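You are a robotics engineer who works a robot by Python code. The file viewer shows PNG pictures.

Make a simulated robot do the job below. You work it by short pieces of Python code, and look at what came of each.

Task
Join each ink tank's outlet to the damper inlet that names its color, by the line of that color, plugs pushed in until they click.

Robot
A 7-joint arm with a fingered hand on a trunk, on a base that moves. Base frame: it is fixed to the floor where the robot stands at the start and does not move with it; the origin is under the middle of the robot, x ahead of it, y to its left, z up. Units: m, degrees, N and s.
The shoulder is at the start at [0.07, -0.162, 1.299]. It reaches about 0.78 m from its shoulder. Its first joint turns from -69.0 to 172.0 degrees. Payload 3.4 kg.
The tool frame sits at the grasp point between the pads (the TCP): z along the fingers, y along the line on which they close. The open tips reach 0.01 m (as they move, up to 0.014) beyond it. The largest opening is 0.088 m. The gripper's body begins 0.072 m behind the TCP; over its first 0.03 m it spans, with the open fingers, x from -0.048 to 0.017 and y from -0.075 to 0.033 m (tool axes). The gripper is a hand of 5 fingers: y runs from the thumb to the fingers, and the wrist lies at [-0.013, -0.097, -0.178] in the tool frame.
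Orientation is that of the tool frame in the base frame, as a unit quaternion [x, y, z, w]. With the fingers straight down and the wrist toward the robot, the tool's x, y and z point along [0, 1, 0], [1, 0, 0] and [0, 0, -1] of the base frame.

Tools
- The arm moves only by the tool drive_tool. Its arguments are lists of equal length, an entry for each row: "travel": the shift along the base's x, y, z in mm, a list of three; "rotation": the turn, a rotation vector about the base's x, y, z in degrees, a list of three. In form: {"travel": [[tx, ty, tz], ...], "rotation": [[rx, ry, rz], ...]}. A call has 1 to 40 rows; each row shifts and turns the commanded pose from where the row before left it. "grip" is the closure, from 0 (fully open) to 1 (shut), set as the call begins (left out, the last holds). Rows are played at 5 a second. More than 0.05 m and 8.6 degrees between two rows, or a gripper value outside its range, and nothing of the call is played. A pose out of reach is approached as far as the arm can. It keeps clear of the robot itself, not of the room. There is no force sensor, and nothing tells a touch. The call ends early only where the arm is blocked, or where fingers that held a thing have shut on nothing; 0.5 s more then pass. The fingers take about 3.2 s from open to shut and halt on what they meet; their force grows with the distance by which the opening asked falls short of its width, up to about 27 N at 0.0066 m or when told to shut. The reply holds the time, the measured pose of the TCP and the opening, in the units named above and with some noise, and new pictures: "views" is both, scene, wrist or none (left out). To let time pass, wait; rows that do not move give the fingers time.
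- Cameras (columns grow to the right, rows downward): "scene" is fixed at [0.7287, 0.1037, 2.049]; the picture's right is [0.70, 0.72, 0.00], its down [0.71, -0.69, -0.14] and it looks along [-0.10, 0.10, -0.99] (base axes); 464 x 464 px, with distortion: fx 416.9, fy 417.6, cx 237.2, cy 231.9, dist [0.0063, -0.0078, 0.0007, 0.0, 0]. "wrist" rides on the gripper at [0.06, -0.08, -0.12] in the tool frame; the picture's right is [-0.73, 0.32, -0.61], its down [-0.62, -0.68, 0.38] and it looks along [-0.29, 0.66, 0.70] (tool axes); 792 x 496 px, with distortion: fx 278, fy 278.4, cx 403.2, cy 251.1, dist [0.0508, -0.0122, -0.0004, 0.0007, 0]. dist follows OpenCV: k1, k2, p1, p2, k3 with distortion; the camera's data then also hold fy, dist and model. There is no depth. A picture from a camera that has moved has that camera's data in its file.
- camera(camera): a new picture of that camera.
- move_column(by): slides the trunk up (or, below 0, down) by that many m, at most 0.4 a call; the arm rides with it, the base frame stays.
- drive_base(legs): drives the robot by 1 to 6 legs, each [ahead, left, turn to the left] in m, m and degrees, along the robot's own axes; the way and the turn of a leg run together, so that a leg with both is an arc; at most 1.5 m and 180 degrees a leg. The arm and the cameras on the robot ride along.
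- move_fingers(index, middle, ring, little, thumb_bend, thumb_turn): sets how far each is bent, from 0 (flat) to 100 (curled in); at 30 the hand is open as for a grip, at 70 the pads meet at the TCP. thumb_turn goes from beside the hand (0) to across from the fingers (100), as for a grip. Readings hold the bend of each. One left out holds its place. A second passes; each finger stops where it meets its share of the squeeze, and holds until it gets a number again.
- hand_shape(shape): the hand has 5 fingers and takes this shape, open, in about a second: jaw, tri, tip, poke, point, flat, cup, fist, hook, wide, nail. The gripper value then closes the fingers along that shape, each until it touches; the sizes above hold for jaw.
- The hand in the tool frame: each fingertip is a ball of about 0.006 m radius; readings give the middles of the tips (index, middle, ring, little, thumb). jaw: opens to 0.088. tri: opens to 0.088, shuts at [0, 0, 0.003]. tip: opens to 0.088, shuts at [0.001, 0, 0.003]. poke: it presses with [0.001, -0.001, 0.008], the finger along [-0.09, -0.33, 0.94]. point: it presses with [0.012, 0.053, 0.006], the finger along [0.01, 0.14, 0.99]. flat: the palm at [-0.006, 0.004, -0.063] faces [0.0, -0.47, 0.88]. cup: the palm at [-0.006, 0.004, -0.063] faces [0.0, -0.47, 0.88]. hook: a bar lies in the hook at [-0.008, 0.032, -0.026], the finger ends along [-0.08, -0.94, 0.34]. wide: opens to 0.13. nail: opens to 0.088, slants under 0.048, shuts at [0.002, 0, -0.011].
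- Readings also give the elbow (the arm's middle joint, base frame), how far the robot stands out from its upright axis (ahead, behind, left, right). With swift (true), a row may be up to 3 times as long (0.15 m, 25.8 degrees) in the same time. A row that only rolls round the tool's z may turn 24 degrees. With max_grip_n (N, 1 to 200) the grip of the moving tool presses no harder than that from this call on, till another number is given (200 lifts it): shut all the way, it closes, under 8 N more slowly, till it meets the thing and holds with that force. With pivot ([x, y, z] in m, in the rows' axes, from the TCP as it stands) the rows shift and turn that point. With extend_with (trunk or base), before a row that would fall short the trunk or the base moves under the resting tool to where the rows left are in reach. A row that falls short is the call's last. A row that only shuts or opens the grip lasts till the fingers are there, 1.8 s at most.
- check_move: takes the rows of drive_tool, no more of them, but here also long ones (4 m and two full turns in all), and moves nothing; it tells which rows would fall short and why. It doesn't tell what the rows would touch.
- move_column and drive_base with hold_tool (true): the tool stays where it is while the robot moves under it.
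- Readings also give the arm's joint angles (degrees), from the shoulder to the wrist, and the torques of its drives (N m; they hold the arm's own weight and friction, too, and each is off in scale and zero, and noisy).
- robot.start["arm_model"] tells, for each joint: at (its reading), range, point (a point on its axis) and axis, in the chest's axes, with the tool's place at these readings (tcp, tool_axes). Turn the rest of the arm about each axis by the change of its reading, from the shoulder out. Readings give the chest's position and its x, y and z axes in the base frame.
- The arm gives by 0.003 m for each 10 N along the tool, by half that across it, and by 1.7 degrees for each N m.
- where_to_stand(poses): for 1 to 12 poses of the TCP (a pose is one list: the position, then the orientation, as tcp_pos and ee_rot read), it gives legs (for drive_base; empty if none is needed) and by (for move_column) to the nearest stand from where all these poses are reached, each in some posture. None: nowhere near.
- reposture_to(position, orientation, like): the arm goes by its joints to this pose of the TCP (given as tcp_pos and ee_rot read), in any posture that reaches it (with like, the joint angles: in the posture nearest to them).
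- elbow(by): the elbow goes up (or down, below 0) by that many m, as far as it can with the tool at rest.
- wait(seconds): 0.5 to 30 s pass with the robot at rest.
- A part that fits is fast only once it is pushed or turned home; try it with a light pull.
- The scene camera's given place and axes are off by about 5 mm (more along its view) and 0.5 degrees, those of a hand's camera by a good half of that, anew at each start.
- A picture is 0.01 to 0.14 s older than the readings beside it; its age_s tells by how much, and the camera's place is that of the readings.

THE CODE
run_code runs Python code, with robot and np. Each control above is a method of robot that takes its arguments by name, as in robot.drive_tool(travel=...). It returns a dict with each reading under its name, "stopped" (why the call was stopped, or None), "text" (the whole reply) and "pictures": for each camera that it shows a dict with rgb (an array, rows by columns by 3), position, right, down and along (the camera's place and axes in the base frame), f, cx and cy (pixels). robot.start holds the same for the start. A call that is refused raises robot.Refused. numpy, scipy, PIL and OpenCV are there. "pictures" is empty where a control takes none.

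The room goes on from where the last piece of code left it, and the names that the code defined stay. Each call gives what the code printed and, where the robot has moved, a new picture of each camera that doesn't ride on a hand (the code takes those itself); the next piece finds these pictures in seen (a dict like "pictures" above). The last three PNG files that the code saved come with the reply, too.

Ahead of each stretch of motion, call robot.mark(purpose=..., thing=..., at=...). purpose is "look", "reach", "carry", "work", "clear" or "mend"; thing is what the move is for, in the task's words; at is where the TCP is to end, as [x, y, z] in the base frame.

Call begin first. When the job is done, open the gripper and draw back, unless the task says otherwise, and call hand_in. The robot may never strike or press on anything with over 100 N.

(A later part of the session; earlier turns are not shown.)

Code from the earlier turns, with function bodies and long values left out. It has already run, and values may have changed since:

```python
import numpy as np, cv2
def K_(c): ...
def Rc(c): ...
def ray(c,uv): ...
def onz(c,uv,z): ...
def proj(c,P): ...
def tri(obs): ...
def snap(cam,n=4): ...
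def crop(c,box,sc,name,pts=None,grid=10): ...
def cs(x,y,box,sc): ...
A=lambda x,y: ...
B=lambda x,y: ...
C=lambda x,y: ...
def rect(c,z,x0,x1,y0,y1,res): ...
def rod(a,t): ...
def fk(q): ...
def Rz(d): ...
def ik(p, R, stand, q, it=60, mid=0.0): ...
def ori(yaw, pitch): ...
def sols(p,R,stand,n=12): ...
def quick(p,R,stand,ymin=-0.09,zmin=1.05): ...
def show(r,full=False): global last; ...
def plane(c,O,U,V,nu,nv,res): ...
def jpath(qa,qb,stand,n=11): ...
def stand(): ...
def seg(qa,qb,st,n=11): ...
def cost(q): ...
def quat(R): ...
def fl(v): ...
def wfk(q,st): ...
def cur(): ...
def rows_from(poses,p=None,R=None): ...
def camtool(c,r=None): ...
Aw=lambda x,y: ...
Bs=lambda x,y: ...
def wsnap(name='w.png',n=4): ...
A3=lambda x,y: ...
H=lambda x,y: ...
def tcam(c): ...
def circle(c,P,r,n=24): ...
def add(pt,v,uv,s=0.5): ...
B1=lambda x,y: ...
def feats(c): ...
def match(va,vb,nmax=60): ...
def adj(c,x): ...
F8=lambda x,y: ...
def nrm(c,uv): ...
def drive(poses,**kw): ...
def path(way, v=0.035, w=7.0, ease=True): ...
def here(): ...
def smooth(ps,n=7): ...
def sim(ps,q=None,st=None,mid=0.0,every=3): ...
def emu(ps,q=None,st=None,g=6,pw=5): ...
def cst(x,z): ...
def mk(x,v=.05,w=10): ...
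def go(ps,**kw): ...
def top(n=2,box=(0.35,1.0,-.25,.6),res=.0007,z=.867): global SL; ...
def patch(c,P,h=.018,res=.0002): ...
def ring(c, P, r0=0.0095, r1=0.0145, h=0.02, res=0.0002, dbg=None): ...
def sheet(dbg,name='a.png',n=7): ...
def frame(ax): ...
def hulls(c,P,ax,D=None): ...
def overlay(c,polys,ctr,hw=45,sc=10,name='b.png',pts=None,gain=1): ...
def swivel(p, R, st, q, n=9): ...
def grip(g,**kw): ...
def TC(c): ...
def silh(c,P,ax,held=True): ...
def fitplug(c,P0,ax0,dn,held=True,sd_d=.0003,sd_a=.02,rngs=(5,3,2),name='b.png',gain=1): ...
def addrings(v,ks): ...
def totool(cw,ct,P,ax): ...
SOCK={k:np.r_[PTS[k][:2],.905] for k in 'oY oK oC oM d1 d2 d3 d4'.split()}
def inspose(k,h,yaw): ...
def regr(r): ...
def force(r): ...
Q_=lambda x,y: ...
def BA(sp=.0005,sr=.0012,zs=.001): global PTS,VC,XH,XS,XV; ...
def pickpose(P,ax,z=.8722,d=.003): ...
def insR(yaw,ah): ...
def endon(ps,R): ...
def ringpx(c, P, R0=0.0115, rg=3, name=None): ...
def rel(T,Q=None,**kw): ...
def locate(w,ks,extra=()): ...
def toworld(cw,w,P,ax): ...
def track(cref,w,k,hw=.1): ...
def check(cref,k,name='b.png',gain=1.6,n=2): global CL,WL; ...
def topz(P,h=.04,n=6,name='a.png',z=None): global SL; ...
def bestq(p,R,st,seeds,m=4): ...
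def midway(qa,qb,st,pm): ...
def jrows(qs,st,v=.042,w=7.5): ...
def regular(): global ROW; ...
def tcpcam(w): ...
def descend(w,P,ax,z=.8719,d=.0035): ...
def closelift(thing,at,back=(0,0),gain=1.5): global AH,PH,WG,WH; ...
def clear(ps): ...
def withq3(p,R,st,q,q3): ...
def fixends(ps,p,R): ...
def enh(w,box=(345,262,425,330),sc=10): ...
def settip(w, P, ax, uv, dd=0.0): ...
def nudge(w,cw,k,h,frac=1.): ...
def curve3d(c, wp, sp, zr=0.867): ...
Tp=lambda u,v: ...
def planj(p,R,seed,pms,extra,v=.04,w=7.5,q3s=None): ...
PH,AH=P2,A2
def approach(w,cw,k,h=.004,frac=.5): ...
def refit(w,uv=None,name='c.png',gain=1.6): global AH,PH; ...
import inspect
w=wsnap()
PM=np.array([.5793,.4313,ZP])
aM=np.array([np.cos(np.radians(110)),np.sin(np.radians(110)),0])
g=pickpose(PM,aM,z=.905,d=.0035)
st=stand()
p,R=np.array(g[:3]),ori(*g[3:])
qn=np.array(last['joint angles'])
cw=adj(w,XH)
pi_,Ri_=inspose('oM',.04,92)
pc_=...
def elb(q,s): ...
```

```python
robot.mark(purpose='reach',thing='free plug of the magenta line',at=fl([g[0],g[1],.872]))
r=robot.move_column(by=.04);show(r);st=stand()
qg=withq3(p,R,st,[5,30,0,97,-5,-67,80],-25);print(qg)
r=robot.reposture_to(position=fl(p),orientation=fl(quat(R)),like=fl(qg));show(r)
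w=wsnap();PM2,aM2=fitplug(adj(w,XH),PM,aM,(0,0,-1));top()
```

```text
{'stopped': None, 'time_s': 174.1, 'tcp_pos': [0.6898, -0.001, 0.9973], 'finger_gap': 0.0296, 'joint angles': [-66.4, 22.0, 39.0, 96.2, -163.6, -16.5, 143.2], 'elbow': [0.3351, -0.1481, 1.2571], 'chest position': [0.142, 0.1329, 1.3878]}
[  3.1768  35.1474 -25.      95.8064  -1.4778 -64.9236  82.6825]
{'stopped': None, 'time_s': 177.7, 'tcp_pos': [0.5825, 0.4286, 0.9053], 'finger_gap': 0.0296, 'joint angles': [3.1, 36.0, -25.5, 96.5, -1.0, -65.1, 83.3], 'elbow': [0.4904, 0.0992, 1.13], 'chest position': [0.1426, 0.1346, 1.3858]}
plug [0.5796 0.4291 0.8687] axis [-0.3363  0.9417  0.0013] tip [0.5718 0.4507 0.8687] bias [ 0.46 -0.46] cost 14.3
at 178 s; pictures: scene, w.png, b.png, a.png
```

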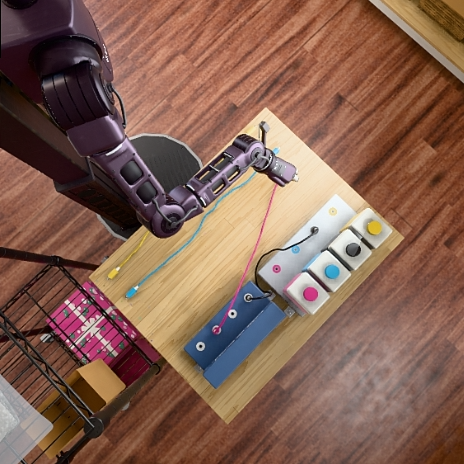

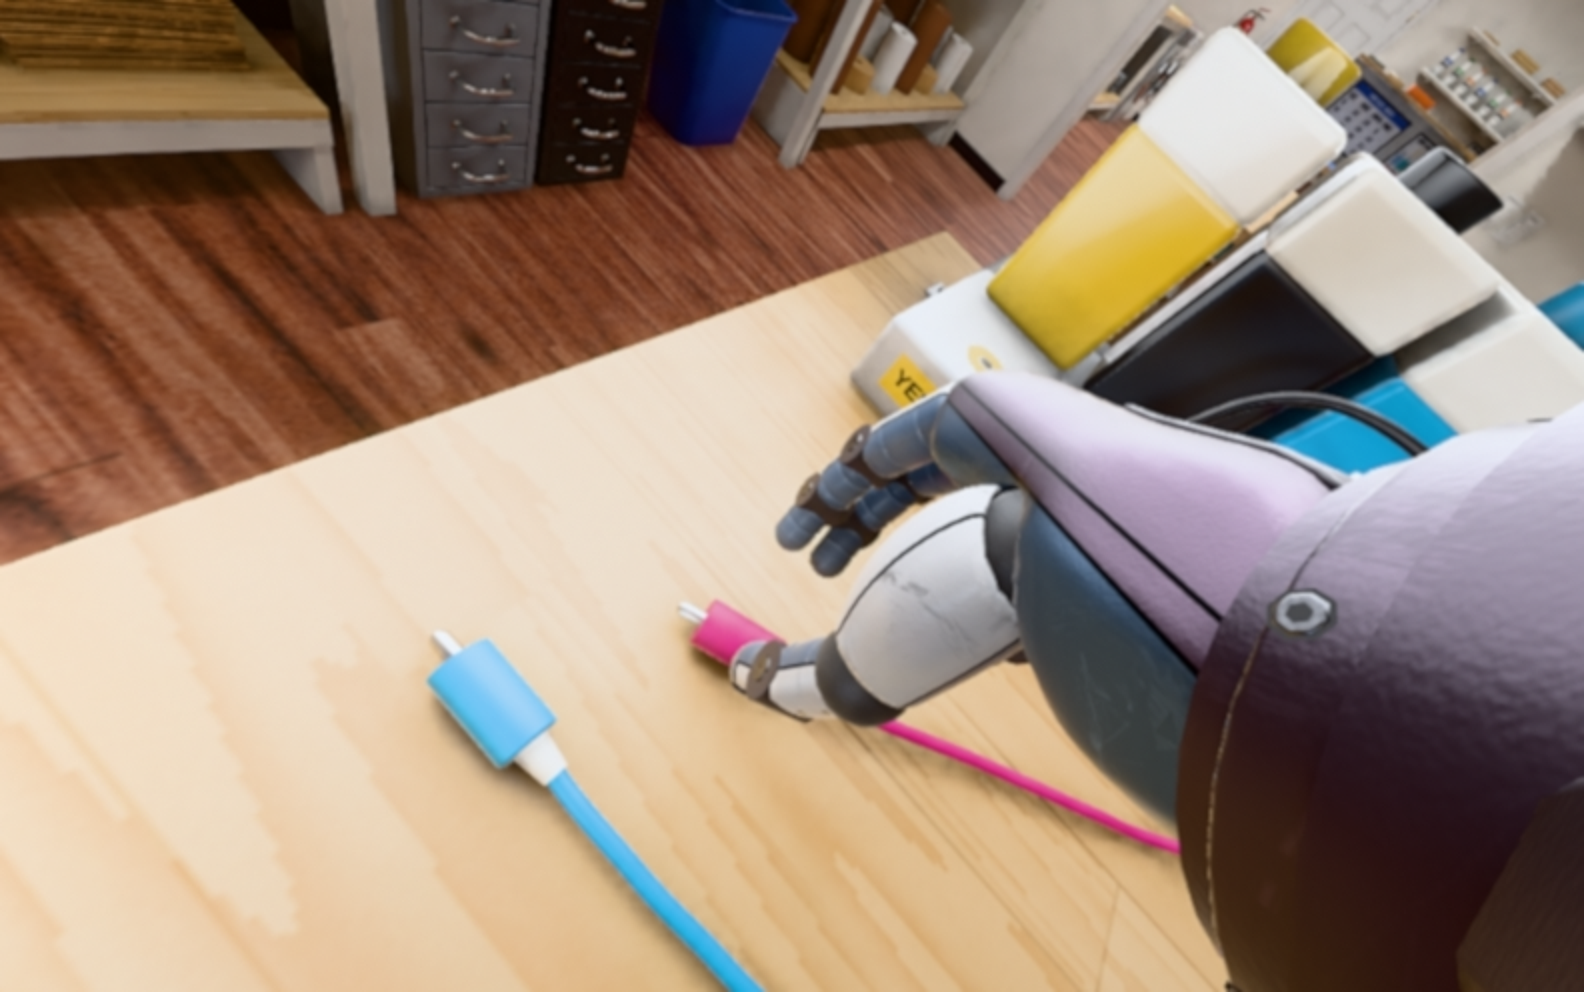

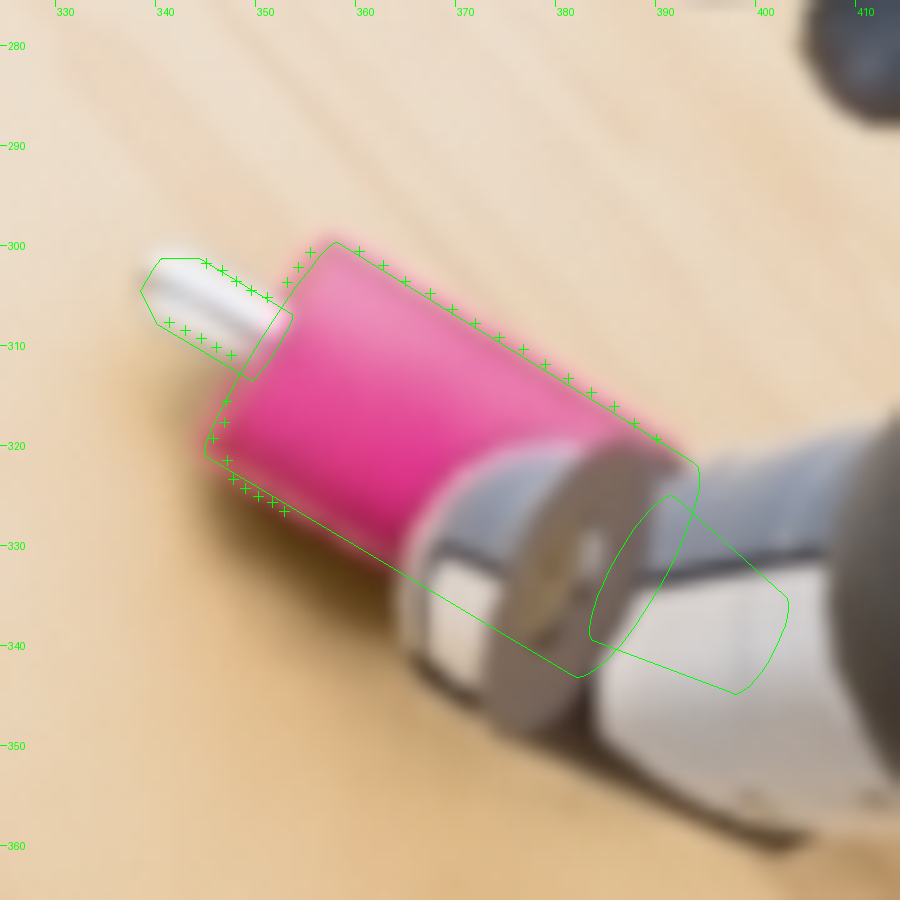

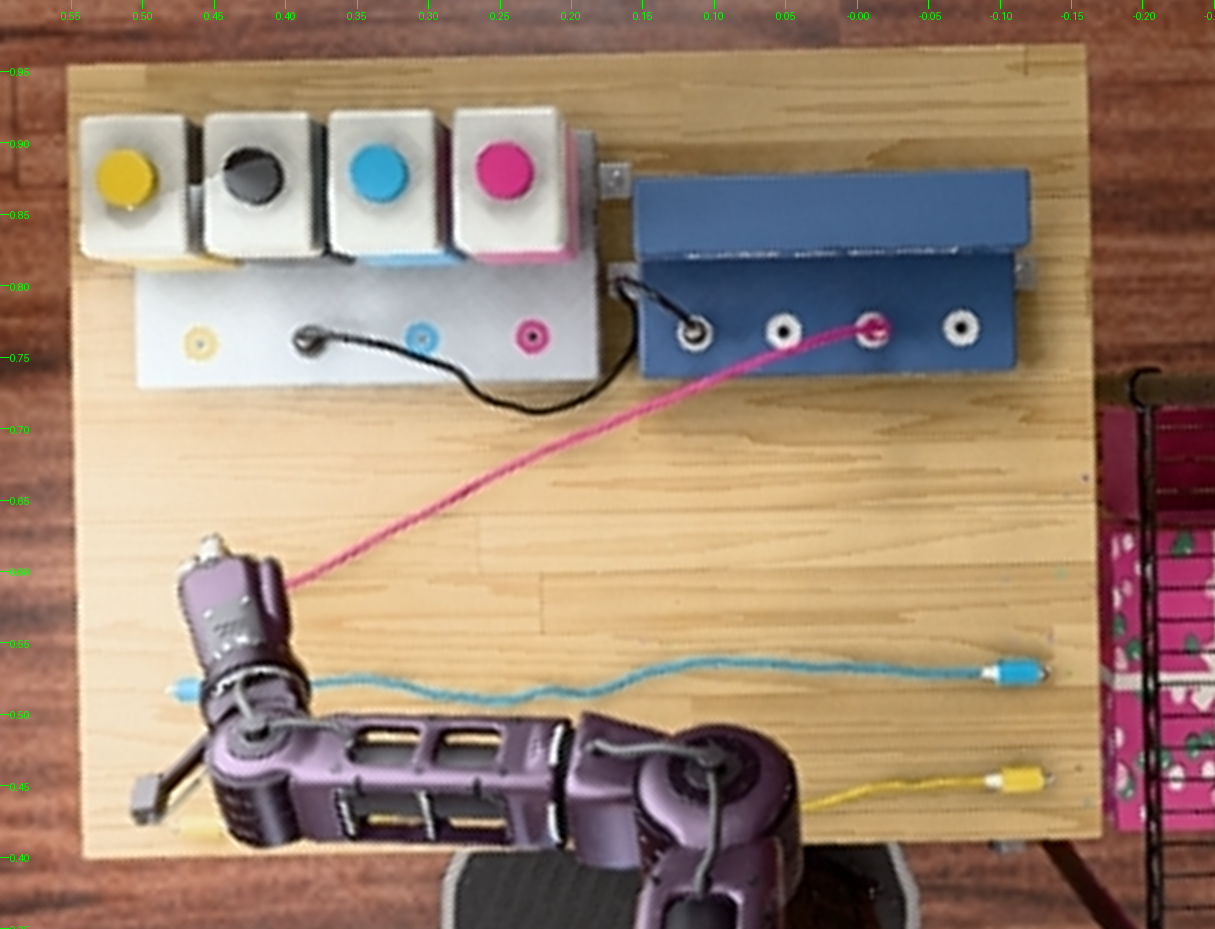

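```python
r=descend(w,PM2,aM2,z=.872);w2=wsnap(None,n=2);print(tcpcam(w2));P_,a_=fitplug(adj(w2,XH),PM2,aM2,(0,0,-1));print(pickpose(P_,a_,.872,.0035))
```

```text
[ -0.4638  -3.4089 -32.9399] [-0.0031 -0.1257 -0.4585]
{'stopped': None, 'time_s': 178.7, 'tcp_pos': [0.5807, 0.4254, 0.8729], 'finger_gap': 0.0296, 'joint angles': [2.8, 33.1, -26.0, 89.4, -4.4, -59.5, 84.8], 'elbow': [0.4795, 0.1003, 1.1214], 'chest position': [0.1425, 0.1347, 1.3858]}
F [-0.4 -0.5  0.8]
[0.5808 0.4263 0.8725]
plug [0.5795 0.4293 0.8687] axis [-0.3475  0.9377  0.003 ] tip [0.5715 0.4508 0.8688] bias [ 0.97 -0.49] cost 23.5
(np.float64(0.5816511227824002), np.float64(0.4263179470949009), 0.872, np.float64(20.333299357429183), 10)
at 179 s; pictures: scene, b.png
```

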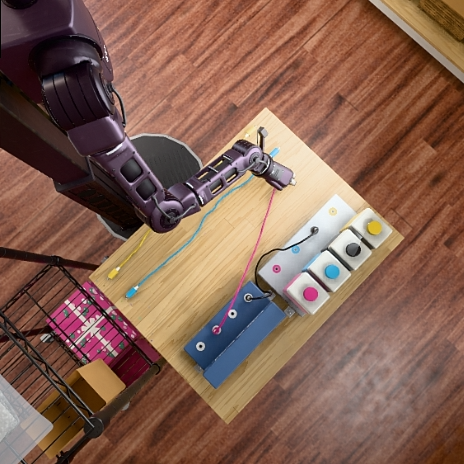

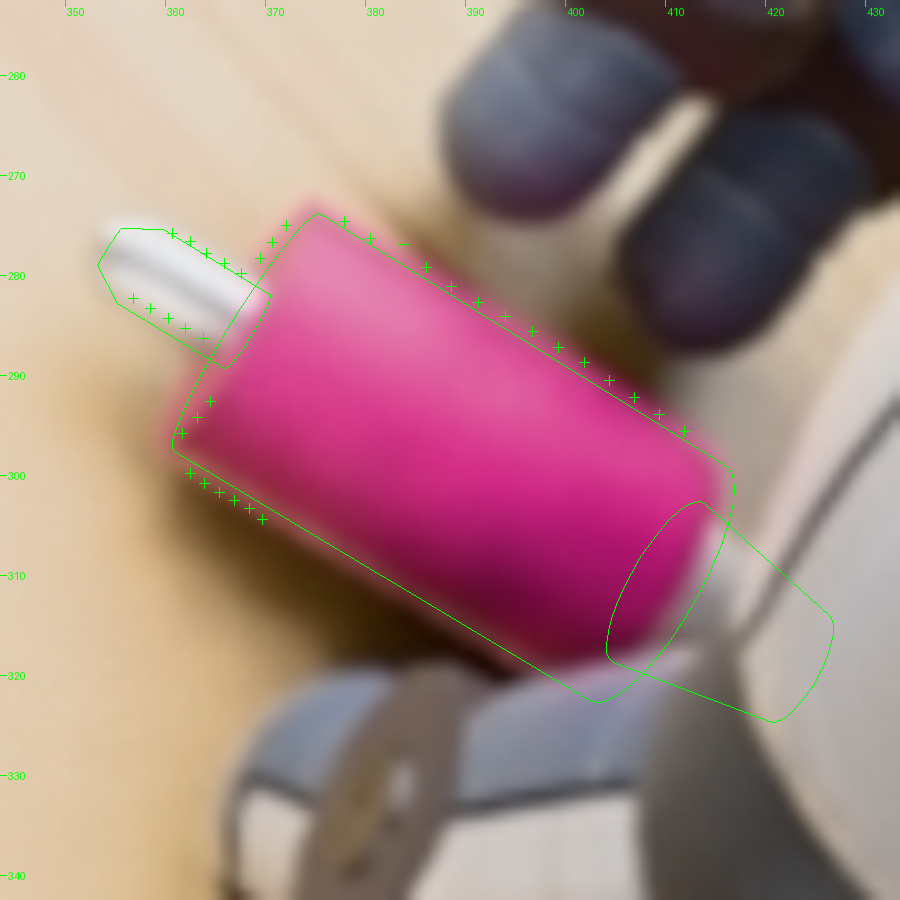

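```python
r=rel([[.5,0,-.6]],grip=1.0,max_grip_n=15)
closelift('magenta line plug to the magenta tank outlet',SOCK['oM']+[0,0,.028],(8,-12))
```

```text
{'stopped': None, 'time_s': 180.5, 'tcp_pos': [0.5821, 0.4253, 0.8711], 'finger_gap': 0.0095, 'joint angles': [2.8, 33.1, -26.0, 89.3, -4.5, -59.3, 84.7], 'elbow': [0.4795, 0.1003, 1.1214], 'chest position': [0.1425, 0.1346, 1.3858]}
F [-0.2 -0.   0.2]
{'stopped': None, 'time_s': 180.9, 'tcp_pos': [0.5821, 0.4253, 0.8711], 'finger_gap': 0.0095, 'joint angles': [2.8, 33.1, -26.0, 89.3, -4.5, -59.3, 84.7], 'elbow': [0.4795, 0.1003, 1.1214], 'chest position': [0.1425, 0.1346, 1.3858]}
[[0.0076, 0.0104, 0.0032], [-0.0065, 0.0111, 0.0024], [-0.021, -0.0058, -0.0524], [-0.0317, -0.0067, -0.0578], [-0.0008, -0.0124, 0.0026]] [6.45, 5.46, 3.51, 4.34, -0.41, 0.28, -0.06]
z 0.871382001584828 0.8711 [0.5821 0.4259 0.8714]
plug [ 0.0034 -0.0013  0.0033] axis [ 0.9819 -0.0765  0.173 ] tip [ 0.026  -0.0031  0.0073] bias [ 0.93 -0.61] cost 12.7
{'stopped': None, 'time_s': 181.9, 'tcp_pos': [0.5893, 0.4116, 0.9062], 'finger_gap': 0.0094, 'joint angles': [0.1, 37.6, -23.2, 98.2, -0.6, -64.3, 83.4], 'elbow': [0.4942, 0.0811, 1.1372], 'chest position': [0.1426, 0.1346, 1.3877]}
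F [ 0.4  0.4 -0.2]
plug [ 0.0041 -0.0008  0.0034] axis [ 0.9826 -0.0591  0.1761] tip [ 0.0267 -0.0022  0.0075] bias [ 0.26 -0.41] cost 5.5
at 182 s; pictures: scene, c.png, b.png
```

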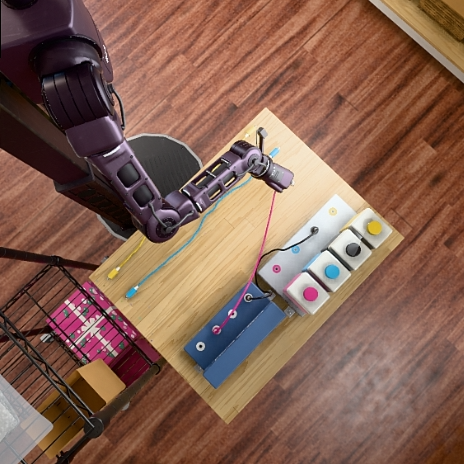

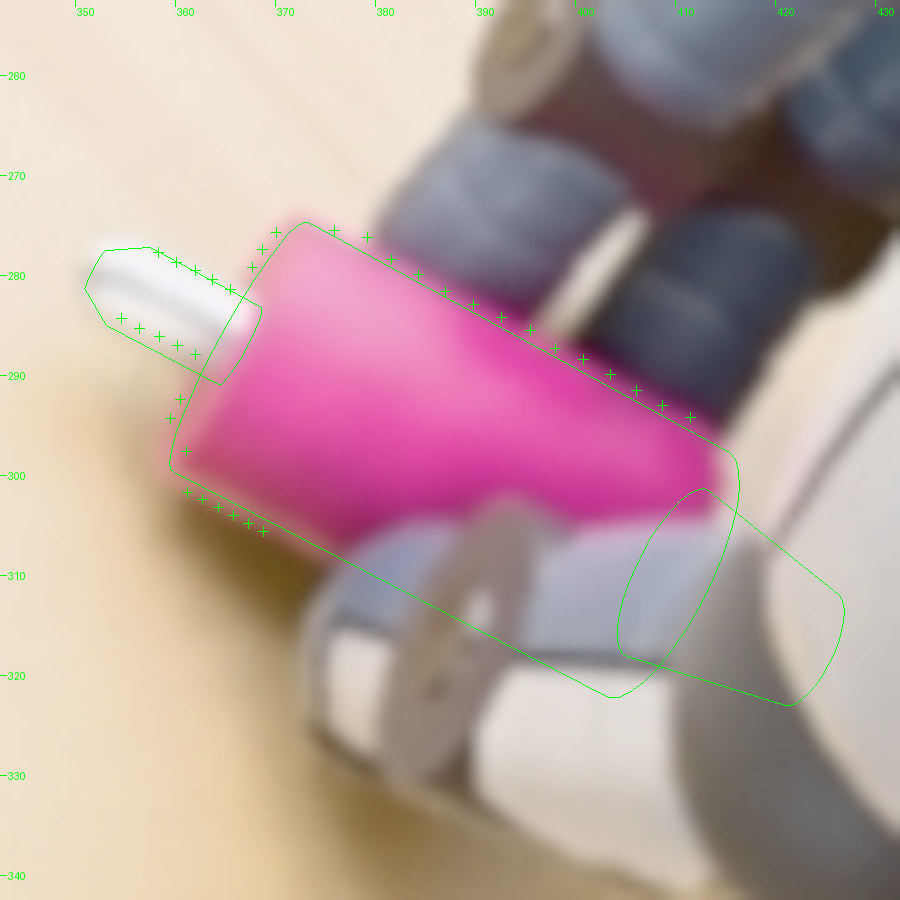

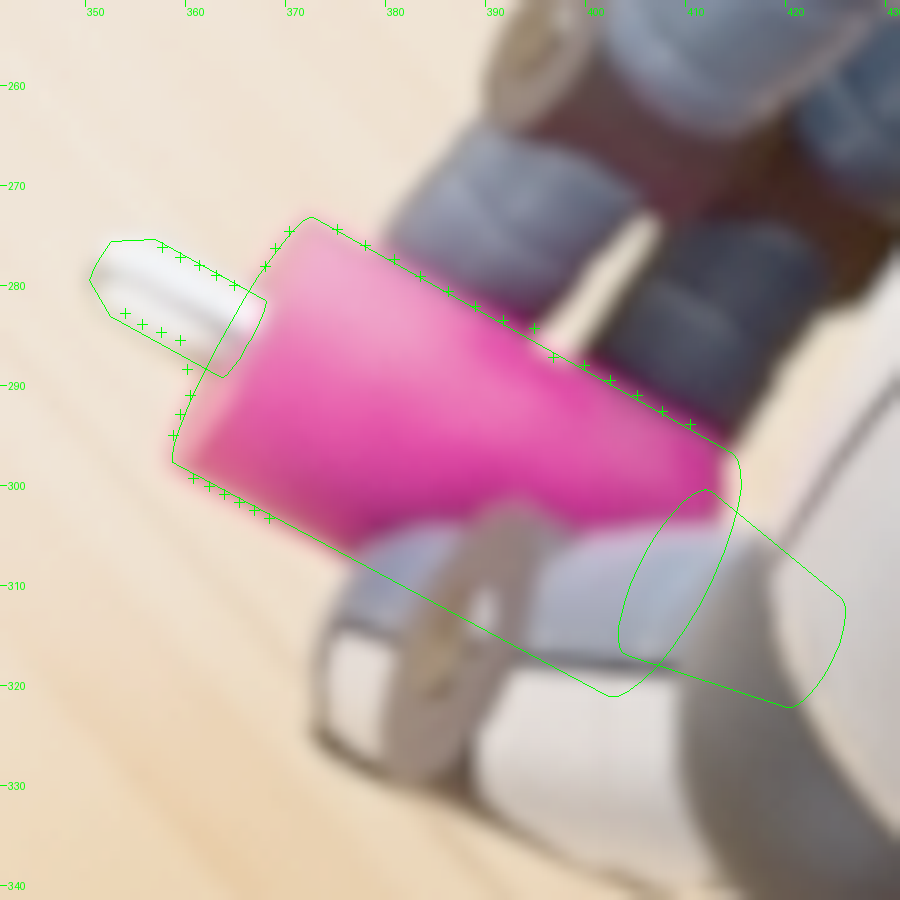

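```python
AH=AH*[1,0,1];AH/=np.linalg.norm(AH)
p,R=inspose('oM',.04,90);h=here()
ps=endon(path([h,(.625,.365,.937,38,-14),(.695,.265,.972,70,-55),(*p,90,-80)],v=.03,w=6.5),R)
t=robot.check_move(**rows_from(ps+[inspose('oM',-.02,90)]))['text'];print(len(ps),t)
if 'every row' in t:
    r=go(ps);W=wsnap();top();overlay(TC(W),hulls(TC(W),PH,AH),proj(TC(W),PH),45,10,'c.png',gain=1.3)
```

```text
20 every row is in reach
fingertips at the last pose, as now bent (base frame): [[0.762, 0.235, 0.904], [0.764, 0.236, 0.918], [0.71, 0.221, 0.942], [0.708, 0.22, 0.953], [0.763, 0.213, 0.911]]
{'stopped': None, 'time_s': 186.4, 'tcp_pos': [0.7598, 0.2258, 0.9721], 'finger_gap': 0.0085, 'joint angles': [-13.2, 67.5, -48.8, 85.8, -65.3, -64.3, 68.3], 'elbow': [0.5625, 0.0085, 1.2494], 'chest position': [0.1435, 0.1338, 1.388]}
at 186 s; pictures: scene, w.png, a.png, c.png
```

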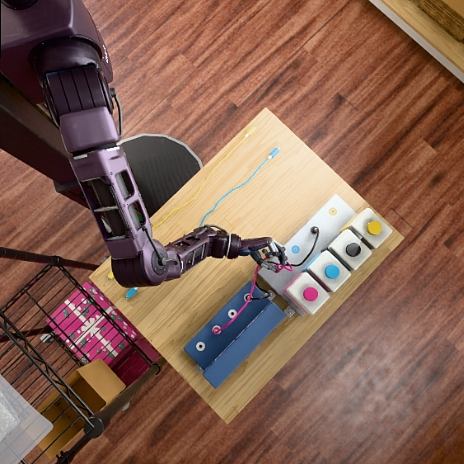

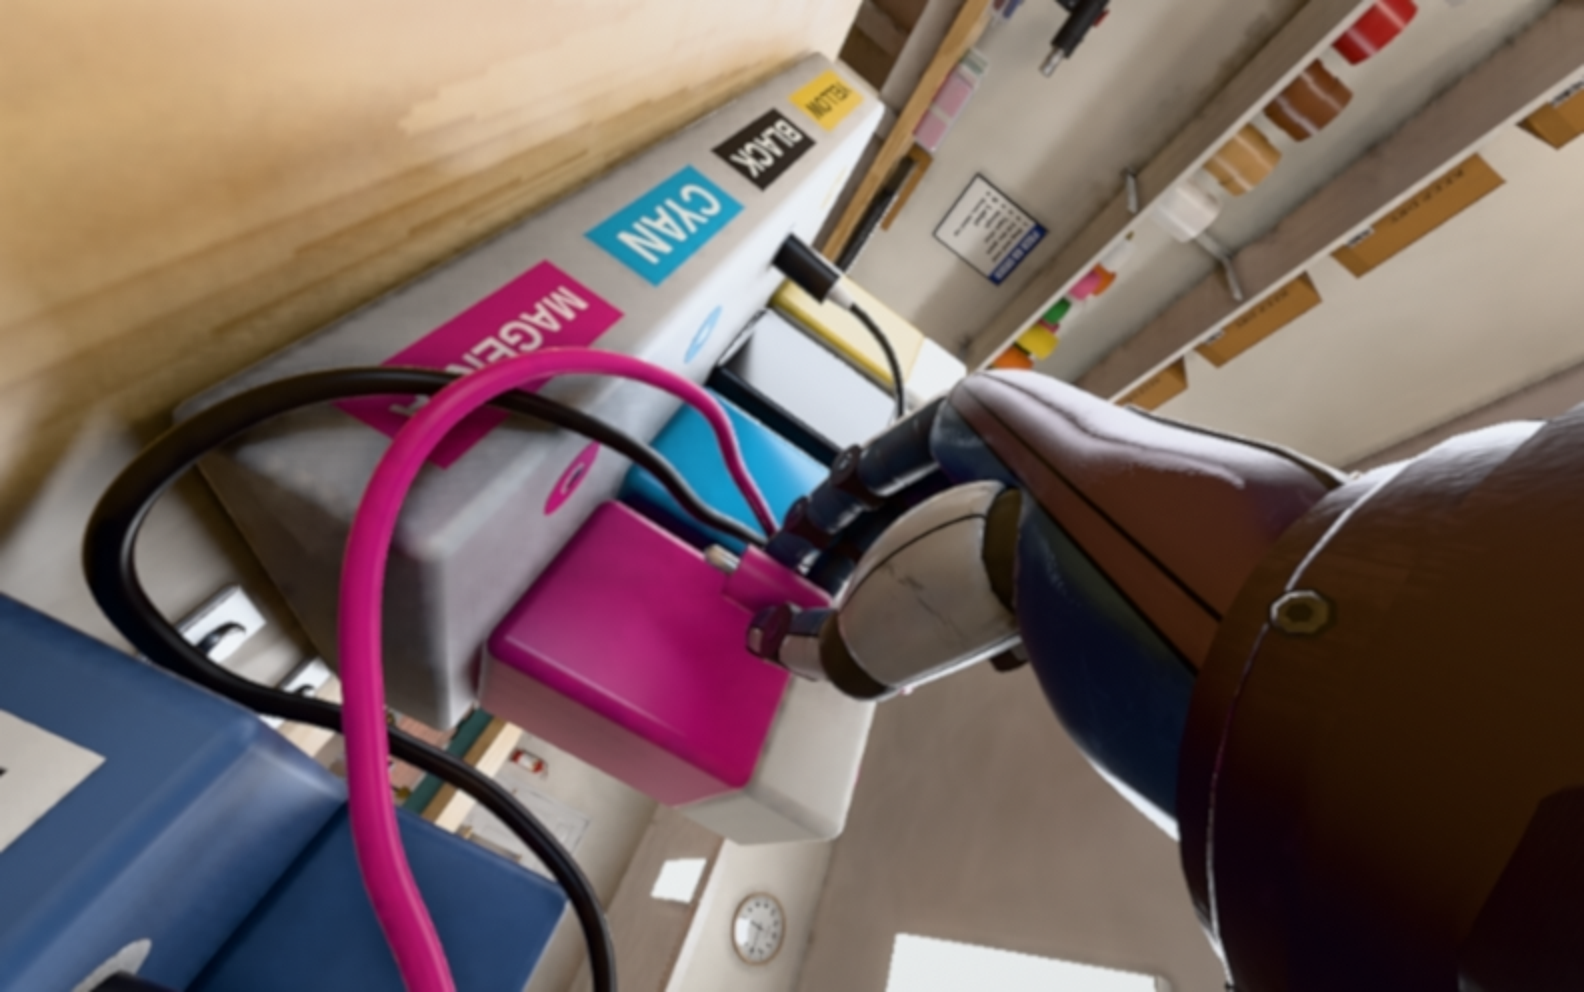

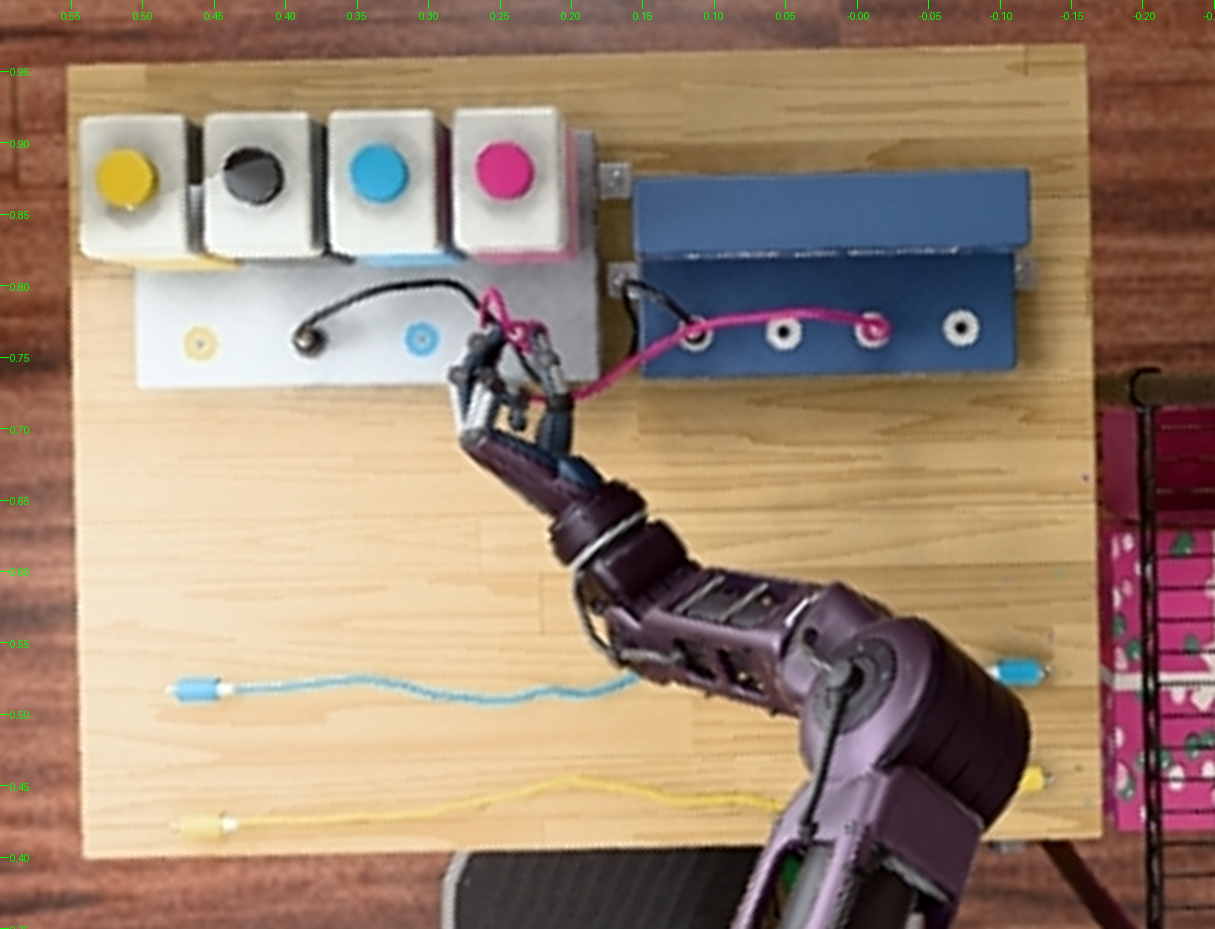

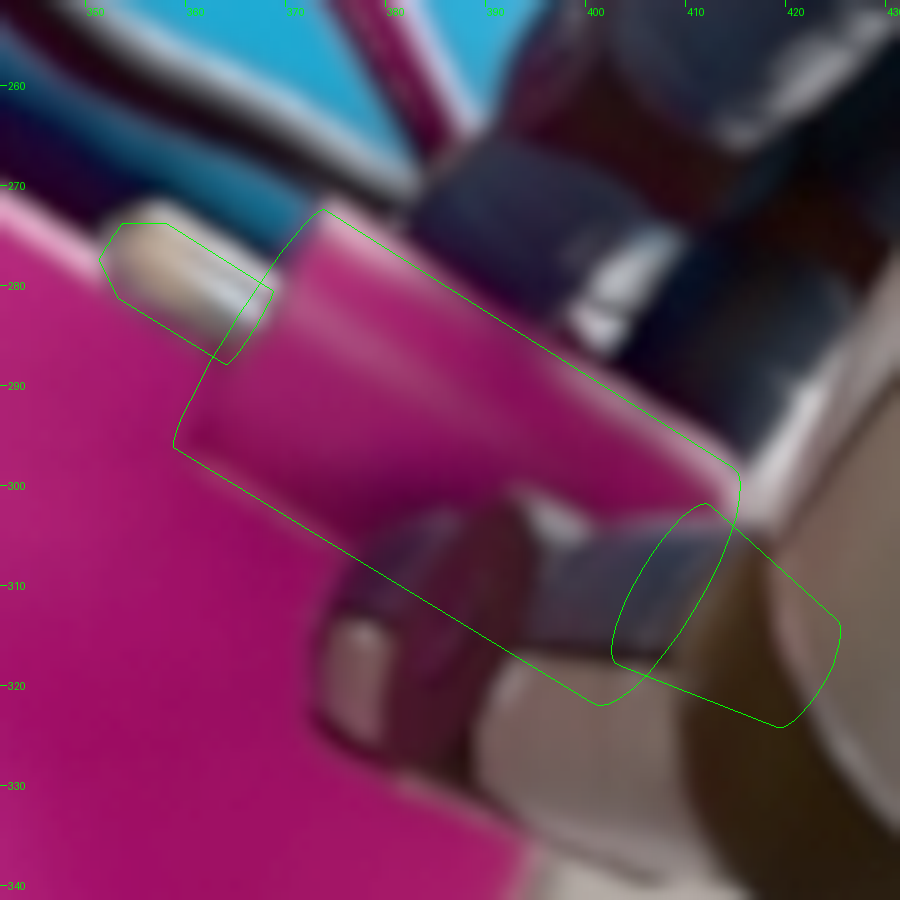

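```python
refit(W,(354.5,275.5))
cw=locate(W,['oM','oC']);CREF=cw
top(4,box=(.66,.86,.08,.40),res=.0003,z=.93)
```

```text
plug [ 0.0035 -0.0002  0.0033] axis [0.9842 0.0157 0.1765] tip [0.0261 0.0002 0.0074] bias [ 0.17 -0.3 ] cost 13.3
pose corr [-0.69 -0.09  0.18  0.48  0.74 -0.1 ] res [-0.  -0.3 -0.1  0.3]
at 186 s; pictures: c.png, a.png
```

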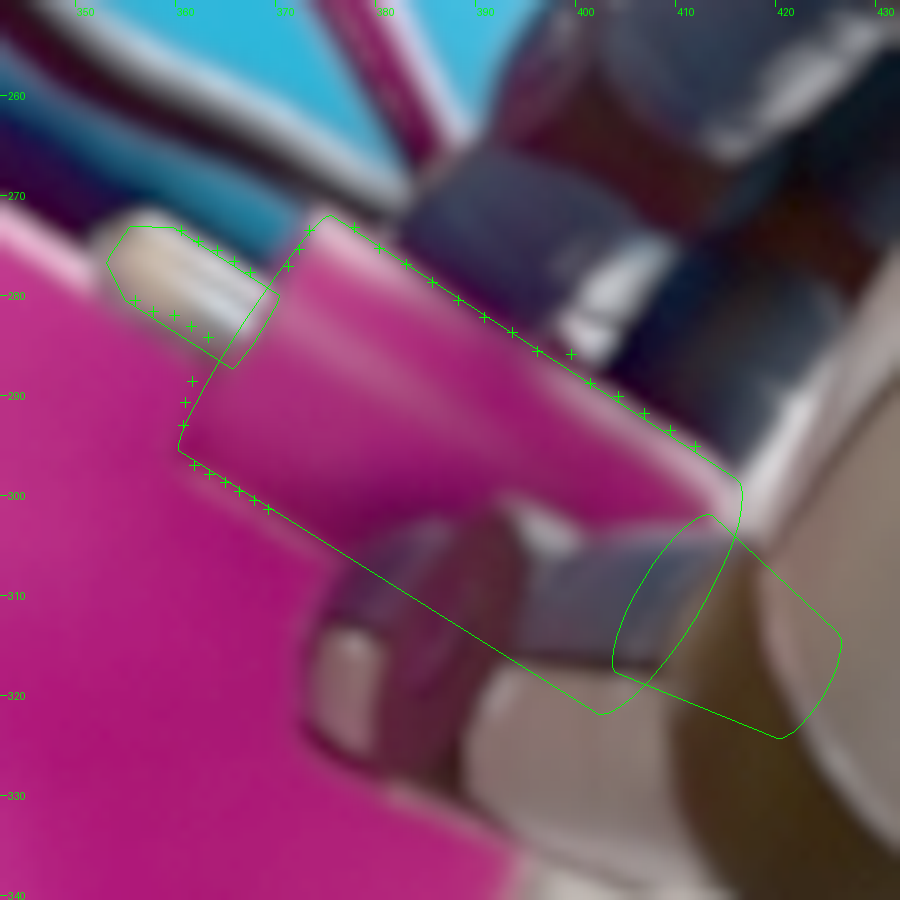

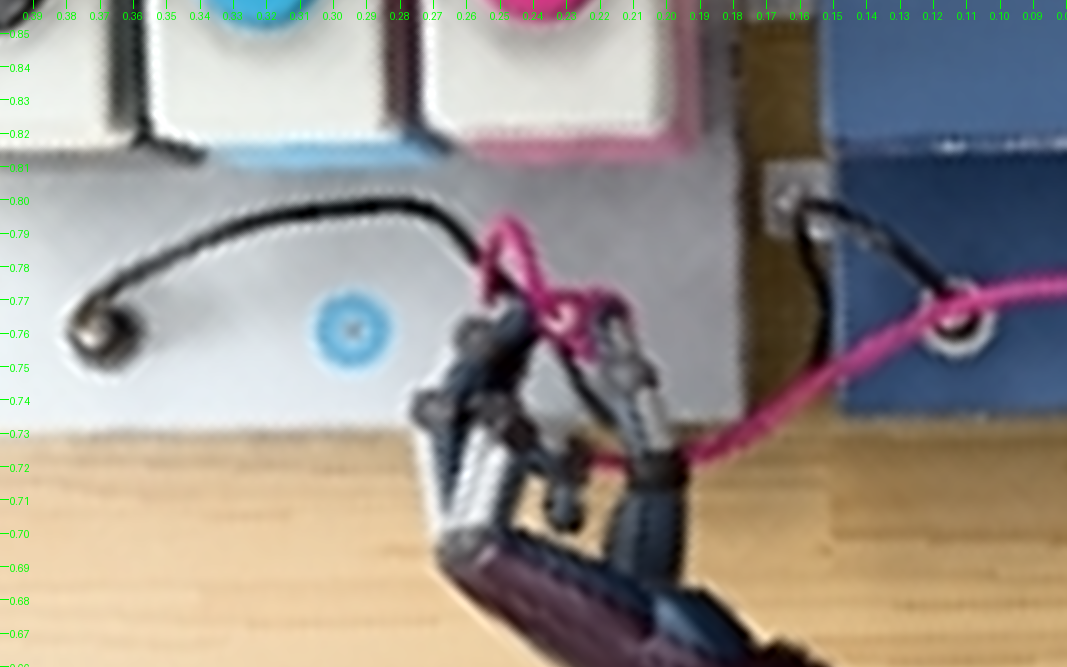

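```python
T2=lambda u,v:(.86-v*.0003,.40-u*.0003)
bl=[H(*x) for x in [(860,590),(760,540),(700,508),(660,462),(600,428),(520,398),(400,378),(300,390),(200,432),(130,492),(107,560),(140,630),(230,685),(340,718),(440,765),(540,840),(595,930),(604,990)]]
mg=[H(*x) for x in [(830,580),(775,530),(740,470),(718,415),(680,385),(590,360),(510,372),(440,415),(385,490),(362,600),(362,720),(375,850),(430,990)]]
print('black');curve3d(cw,bl,[T2(*x) for x in [(440,215),(472,255),(555,350),(580,390),(605,420),(820,360),(823,310),(805,240)]],zr=.93)
print('mag');curve3d(cw,mg,[T2(*x) for x in [(487,275),(492,310),(595,460),(625,465),(700,455),(740,437),(790,400)]],zr=.93)
print('rays mag')
for u in mg[1:7]:
    d=onz(cw,u,cw['position'][2]+1)-cw['position']
    print([tuple((cw['position']+d*(x-cw['position'][0])/d[0]).round(3).tolist()) for x in (.72,.735,.75,.765,.78)])
```

```text
black
[0.793 0.262 0.972] 0.2
[0.782 0.253 0.968] 0.5
[0.755 0.233 0.931] 0.2
[0.743 0.228 0.911] 0.1
[0.734 0.217 0.945] 0.1
[0.752 0.153 0.943] 0.6
[0.769 0.156 0.872] 0.1
[0.788 0.158 0.937] 0.3
mag
[0.78  0.262 0.87 ] 0.4
[0.766 0.249 0.958] 0.5
[0.722 0.22  0.942] 0.6
[0.72  0.216 0.897] 0.6
[0.723 0.193 0.892] 0.3
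[0.729 0.18  0.895] 1.4
[0.74  0.164 0.905] 1.2
rays mag
[(0.72, 0.212, 0.952), (0.735, 0.224, 0.955), (0.75, 0.235, 0.957), (0.765, 0.247, 0.96), (0.78, 0.258, 0.962)]
[(0.72, 0.221, 0.94), (0.735, 0.233, 0.94), (0.75, 0.246, 0.941), (0.765, 0.259, 0.941), (0.78, 0.272, 0.942)]
[(0.72, 0.23, 0.929), (0.735, 0.245, 0.928), (0.75, 0.26, 0.927), (0.765, 0.274, 0.925), (0.78, 0.289, 0.924)]
[(0.72, 0.231, 0.919), (0.735, 0.246, 0.916), (0.75, 0.261, 0.913), (0.765, 0.276, 0.91), (0.78, 0.291, 0.907)]
[(0.72, 0.223, 0.902), (0.735, 0.236, 0.897), (0.75, 0.25, 0.891), (0.765, 0.263, 0.885), (0.78, 0.277, 0.88)]
[(0.72, 0.21, 0.895), (0.735, 0.221, 0.888), (0.75, 0.232, 0.881), (0.765, 0.243, 0.874), (0.78, 0.254, 0.867)]
at 186 s; pictures: none, as the robot has not moved
```

```python
robot.mark(purpose='carry',thing='magenta line plug to the magenta tank outlet, past the slack lines',at=fl(SOCK['oM']+[0,0,.03]))
p,R=inspose('oM',.008,104);p=p+[.004,-.032,0];h=here()
ps=endon(path([h,(.757,.198,.966,100,-80),(*p,104,-80)],v=.016,w=5),R)
r=go(ps);W=wsnap();top(4,box=(.66,.86,.08,.40),res=.0003,z=.93)
```

```text
{'stopped': None, 'time_s': 187.9, 'tcp_pos': [0.7658, 0.1883, 0.9411], 'finger_gap': 0.0084, 'joint angles': [-13.9, 64.9, -55.0, 66.6, -89.6, -63.8, 93.0], 'elbow': [0.5527, 0.0047, 1.2362], 'chest position': [0.1435, 0.1337, 1.388]}
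at 191 s; pictures: scene, w.png, a.png
```

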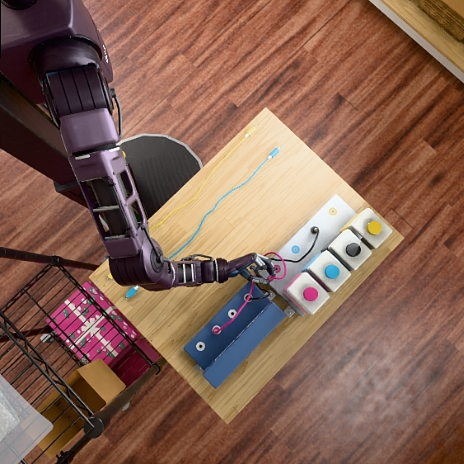

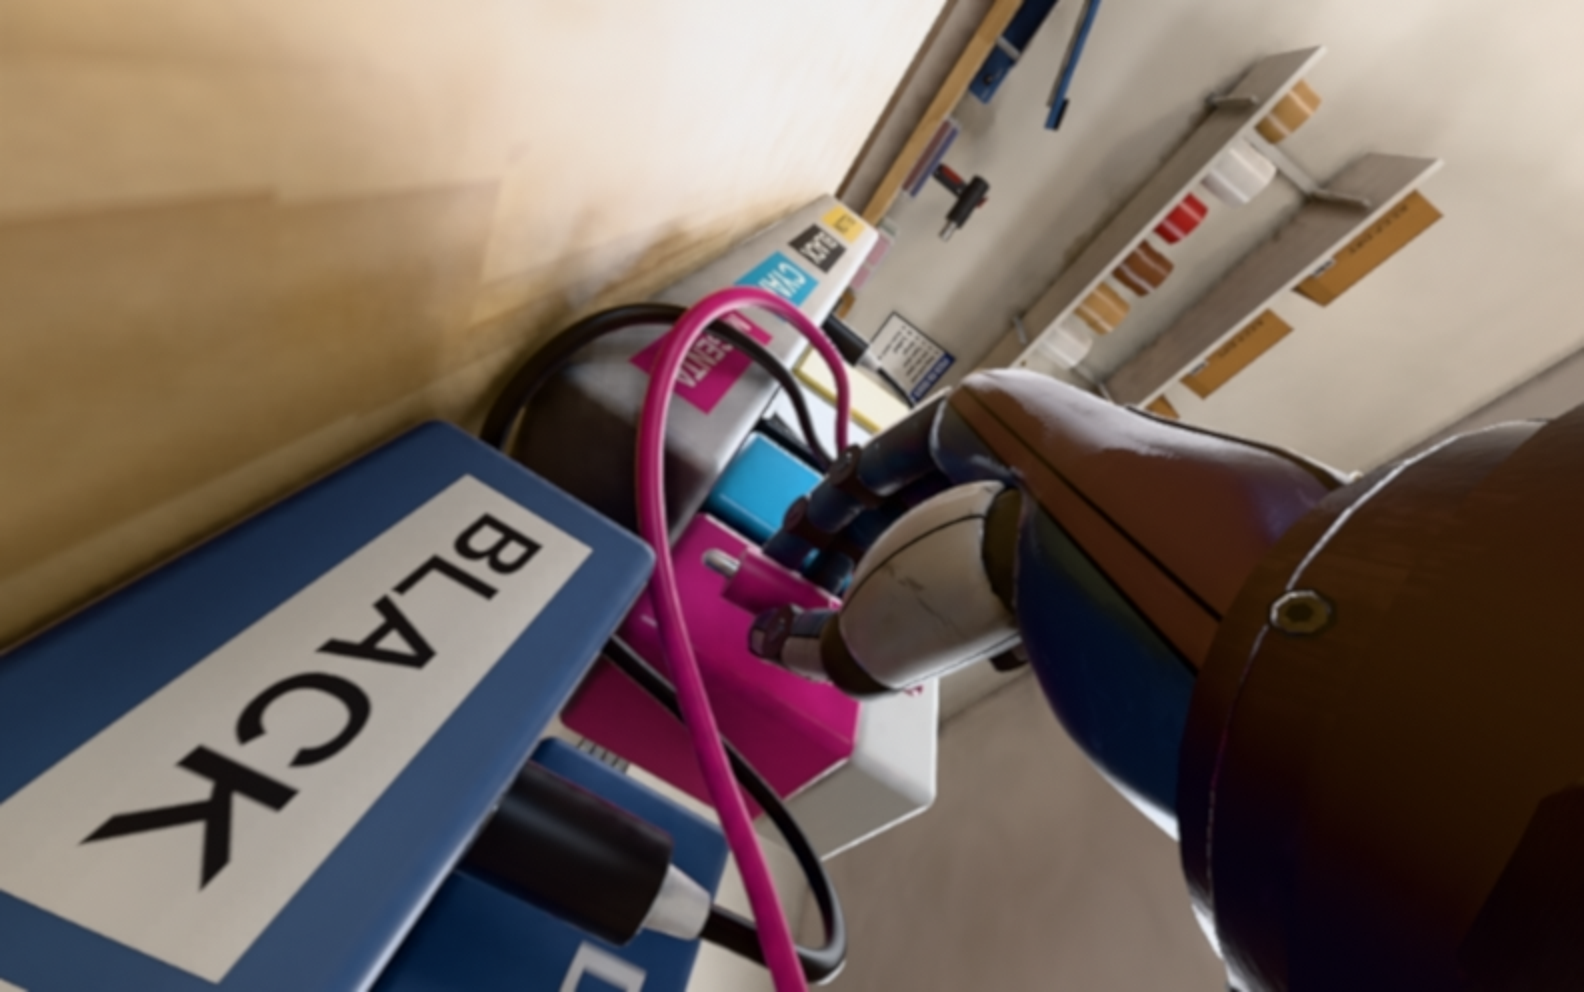

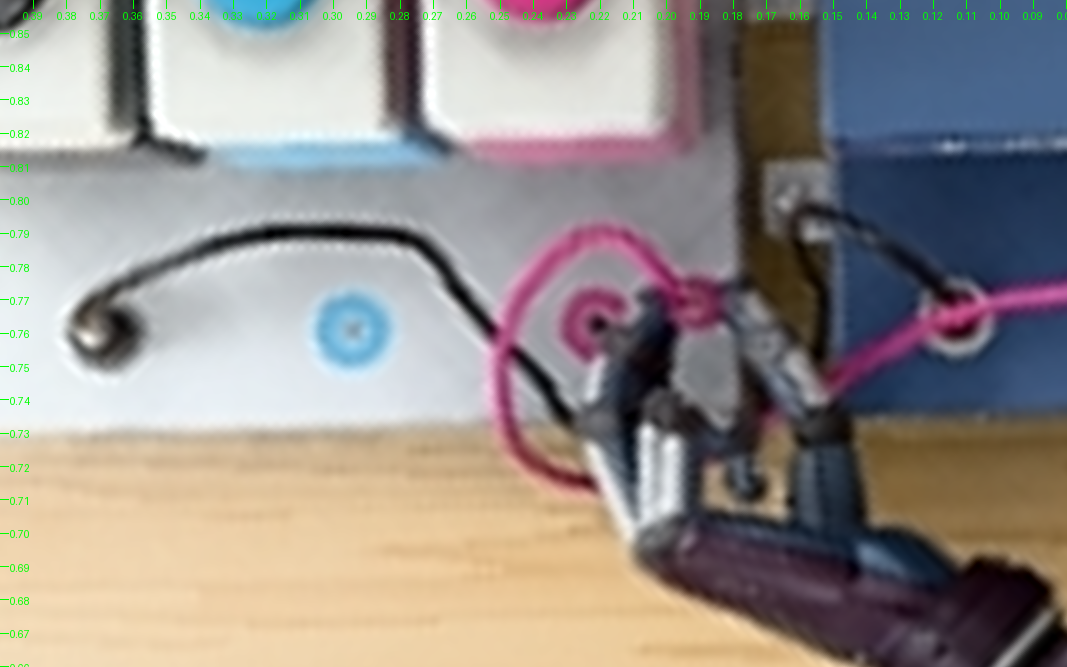

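```python
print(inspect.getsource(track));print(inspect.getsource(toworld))
refit(W,(354,279.5));e=check(CREF,'oM')
```

```text
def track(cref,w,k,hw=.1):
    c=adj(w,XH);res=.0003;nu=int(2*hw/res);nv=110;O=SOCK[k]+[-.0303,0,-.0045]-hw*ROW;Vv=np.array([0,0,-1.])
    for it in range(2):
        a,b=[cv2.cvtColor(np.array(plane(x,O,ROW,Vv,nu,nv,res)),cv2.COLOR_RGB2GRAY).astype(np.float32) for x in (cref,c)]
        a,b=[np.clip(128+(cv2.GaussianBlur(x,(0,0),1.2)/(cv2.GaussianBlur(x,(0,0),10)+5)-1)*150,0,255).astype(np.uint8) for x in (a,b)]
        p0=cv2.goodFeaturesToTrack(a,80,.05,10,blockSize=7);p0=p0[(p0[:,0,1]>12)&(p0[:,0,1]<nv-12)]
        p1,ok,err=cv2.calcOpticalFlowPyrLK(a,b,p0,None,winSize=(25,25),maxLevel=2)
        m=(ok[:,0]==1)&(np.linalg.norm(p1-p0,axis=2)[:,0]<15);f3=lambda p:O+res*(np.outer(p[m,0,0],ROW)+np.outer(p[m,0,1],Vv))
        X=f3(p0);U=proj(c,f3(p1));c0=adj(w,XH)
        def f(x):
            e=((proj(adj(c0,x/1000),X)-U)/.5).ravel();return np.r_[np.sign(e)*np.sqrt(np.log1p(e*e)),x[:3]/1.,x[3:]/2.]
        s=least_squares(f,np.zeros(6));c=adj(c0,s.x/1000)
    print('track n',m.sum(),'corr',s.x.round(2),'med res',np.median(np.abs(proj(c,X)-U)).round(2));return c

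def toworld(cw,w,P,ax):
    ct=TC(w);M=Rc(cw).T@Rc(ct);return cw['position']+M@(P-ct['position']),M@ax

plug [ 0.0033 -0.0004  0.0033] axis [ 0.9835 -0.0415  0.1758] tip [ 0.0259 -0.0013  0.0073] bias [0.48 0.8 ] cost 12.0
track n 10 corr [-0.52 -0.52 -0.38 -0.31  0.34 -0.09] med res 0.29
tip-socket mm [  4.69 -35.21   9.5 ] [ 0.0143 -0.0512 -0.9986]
at 191 s; pictures: c.png, b.png
```

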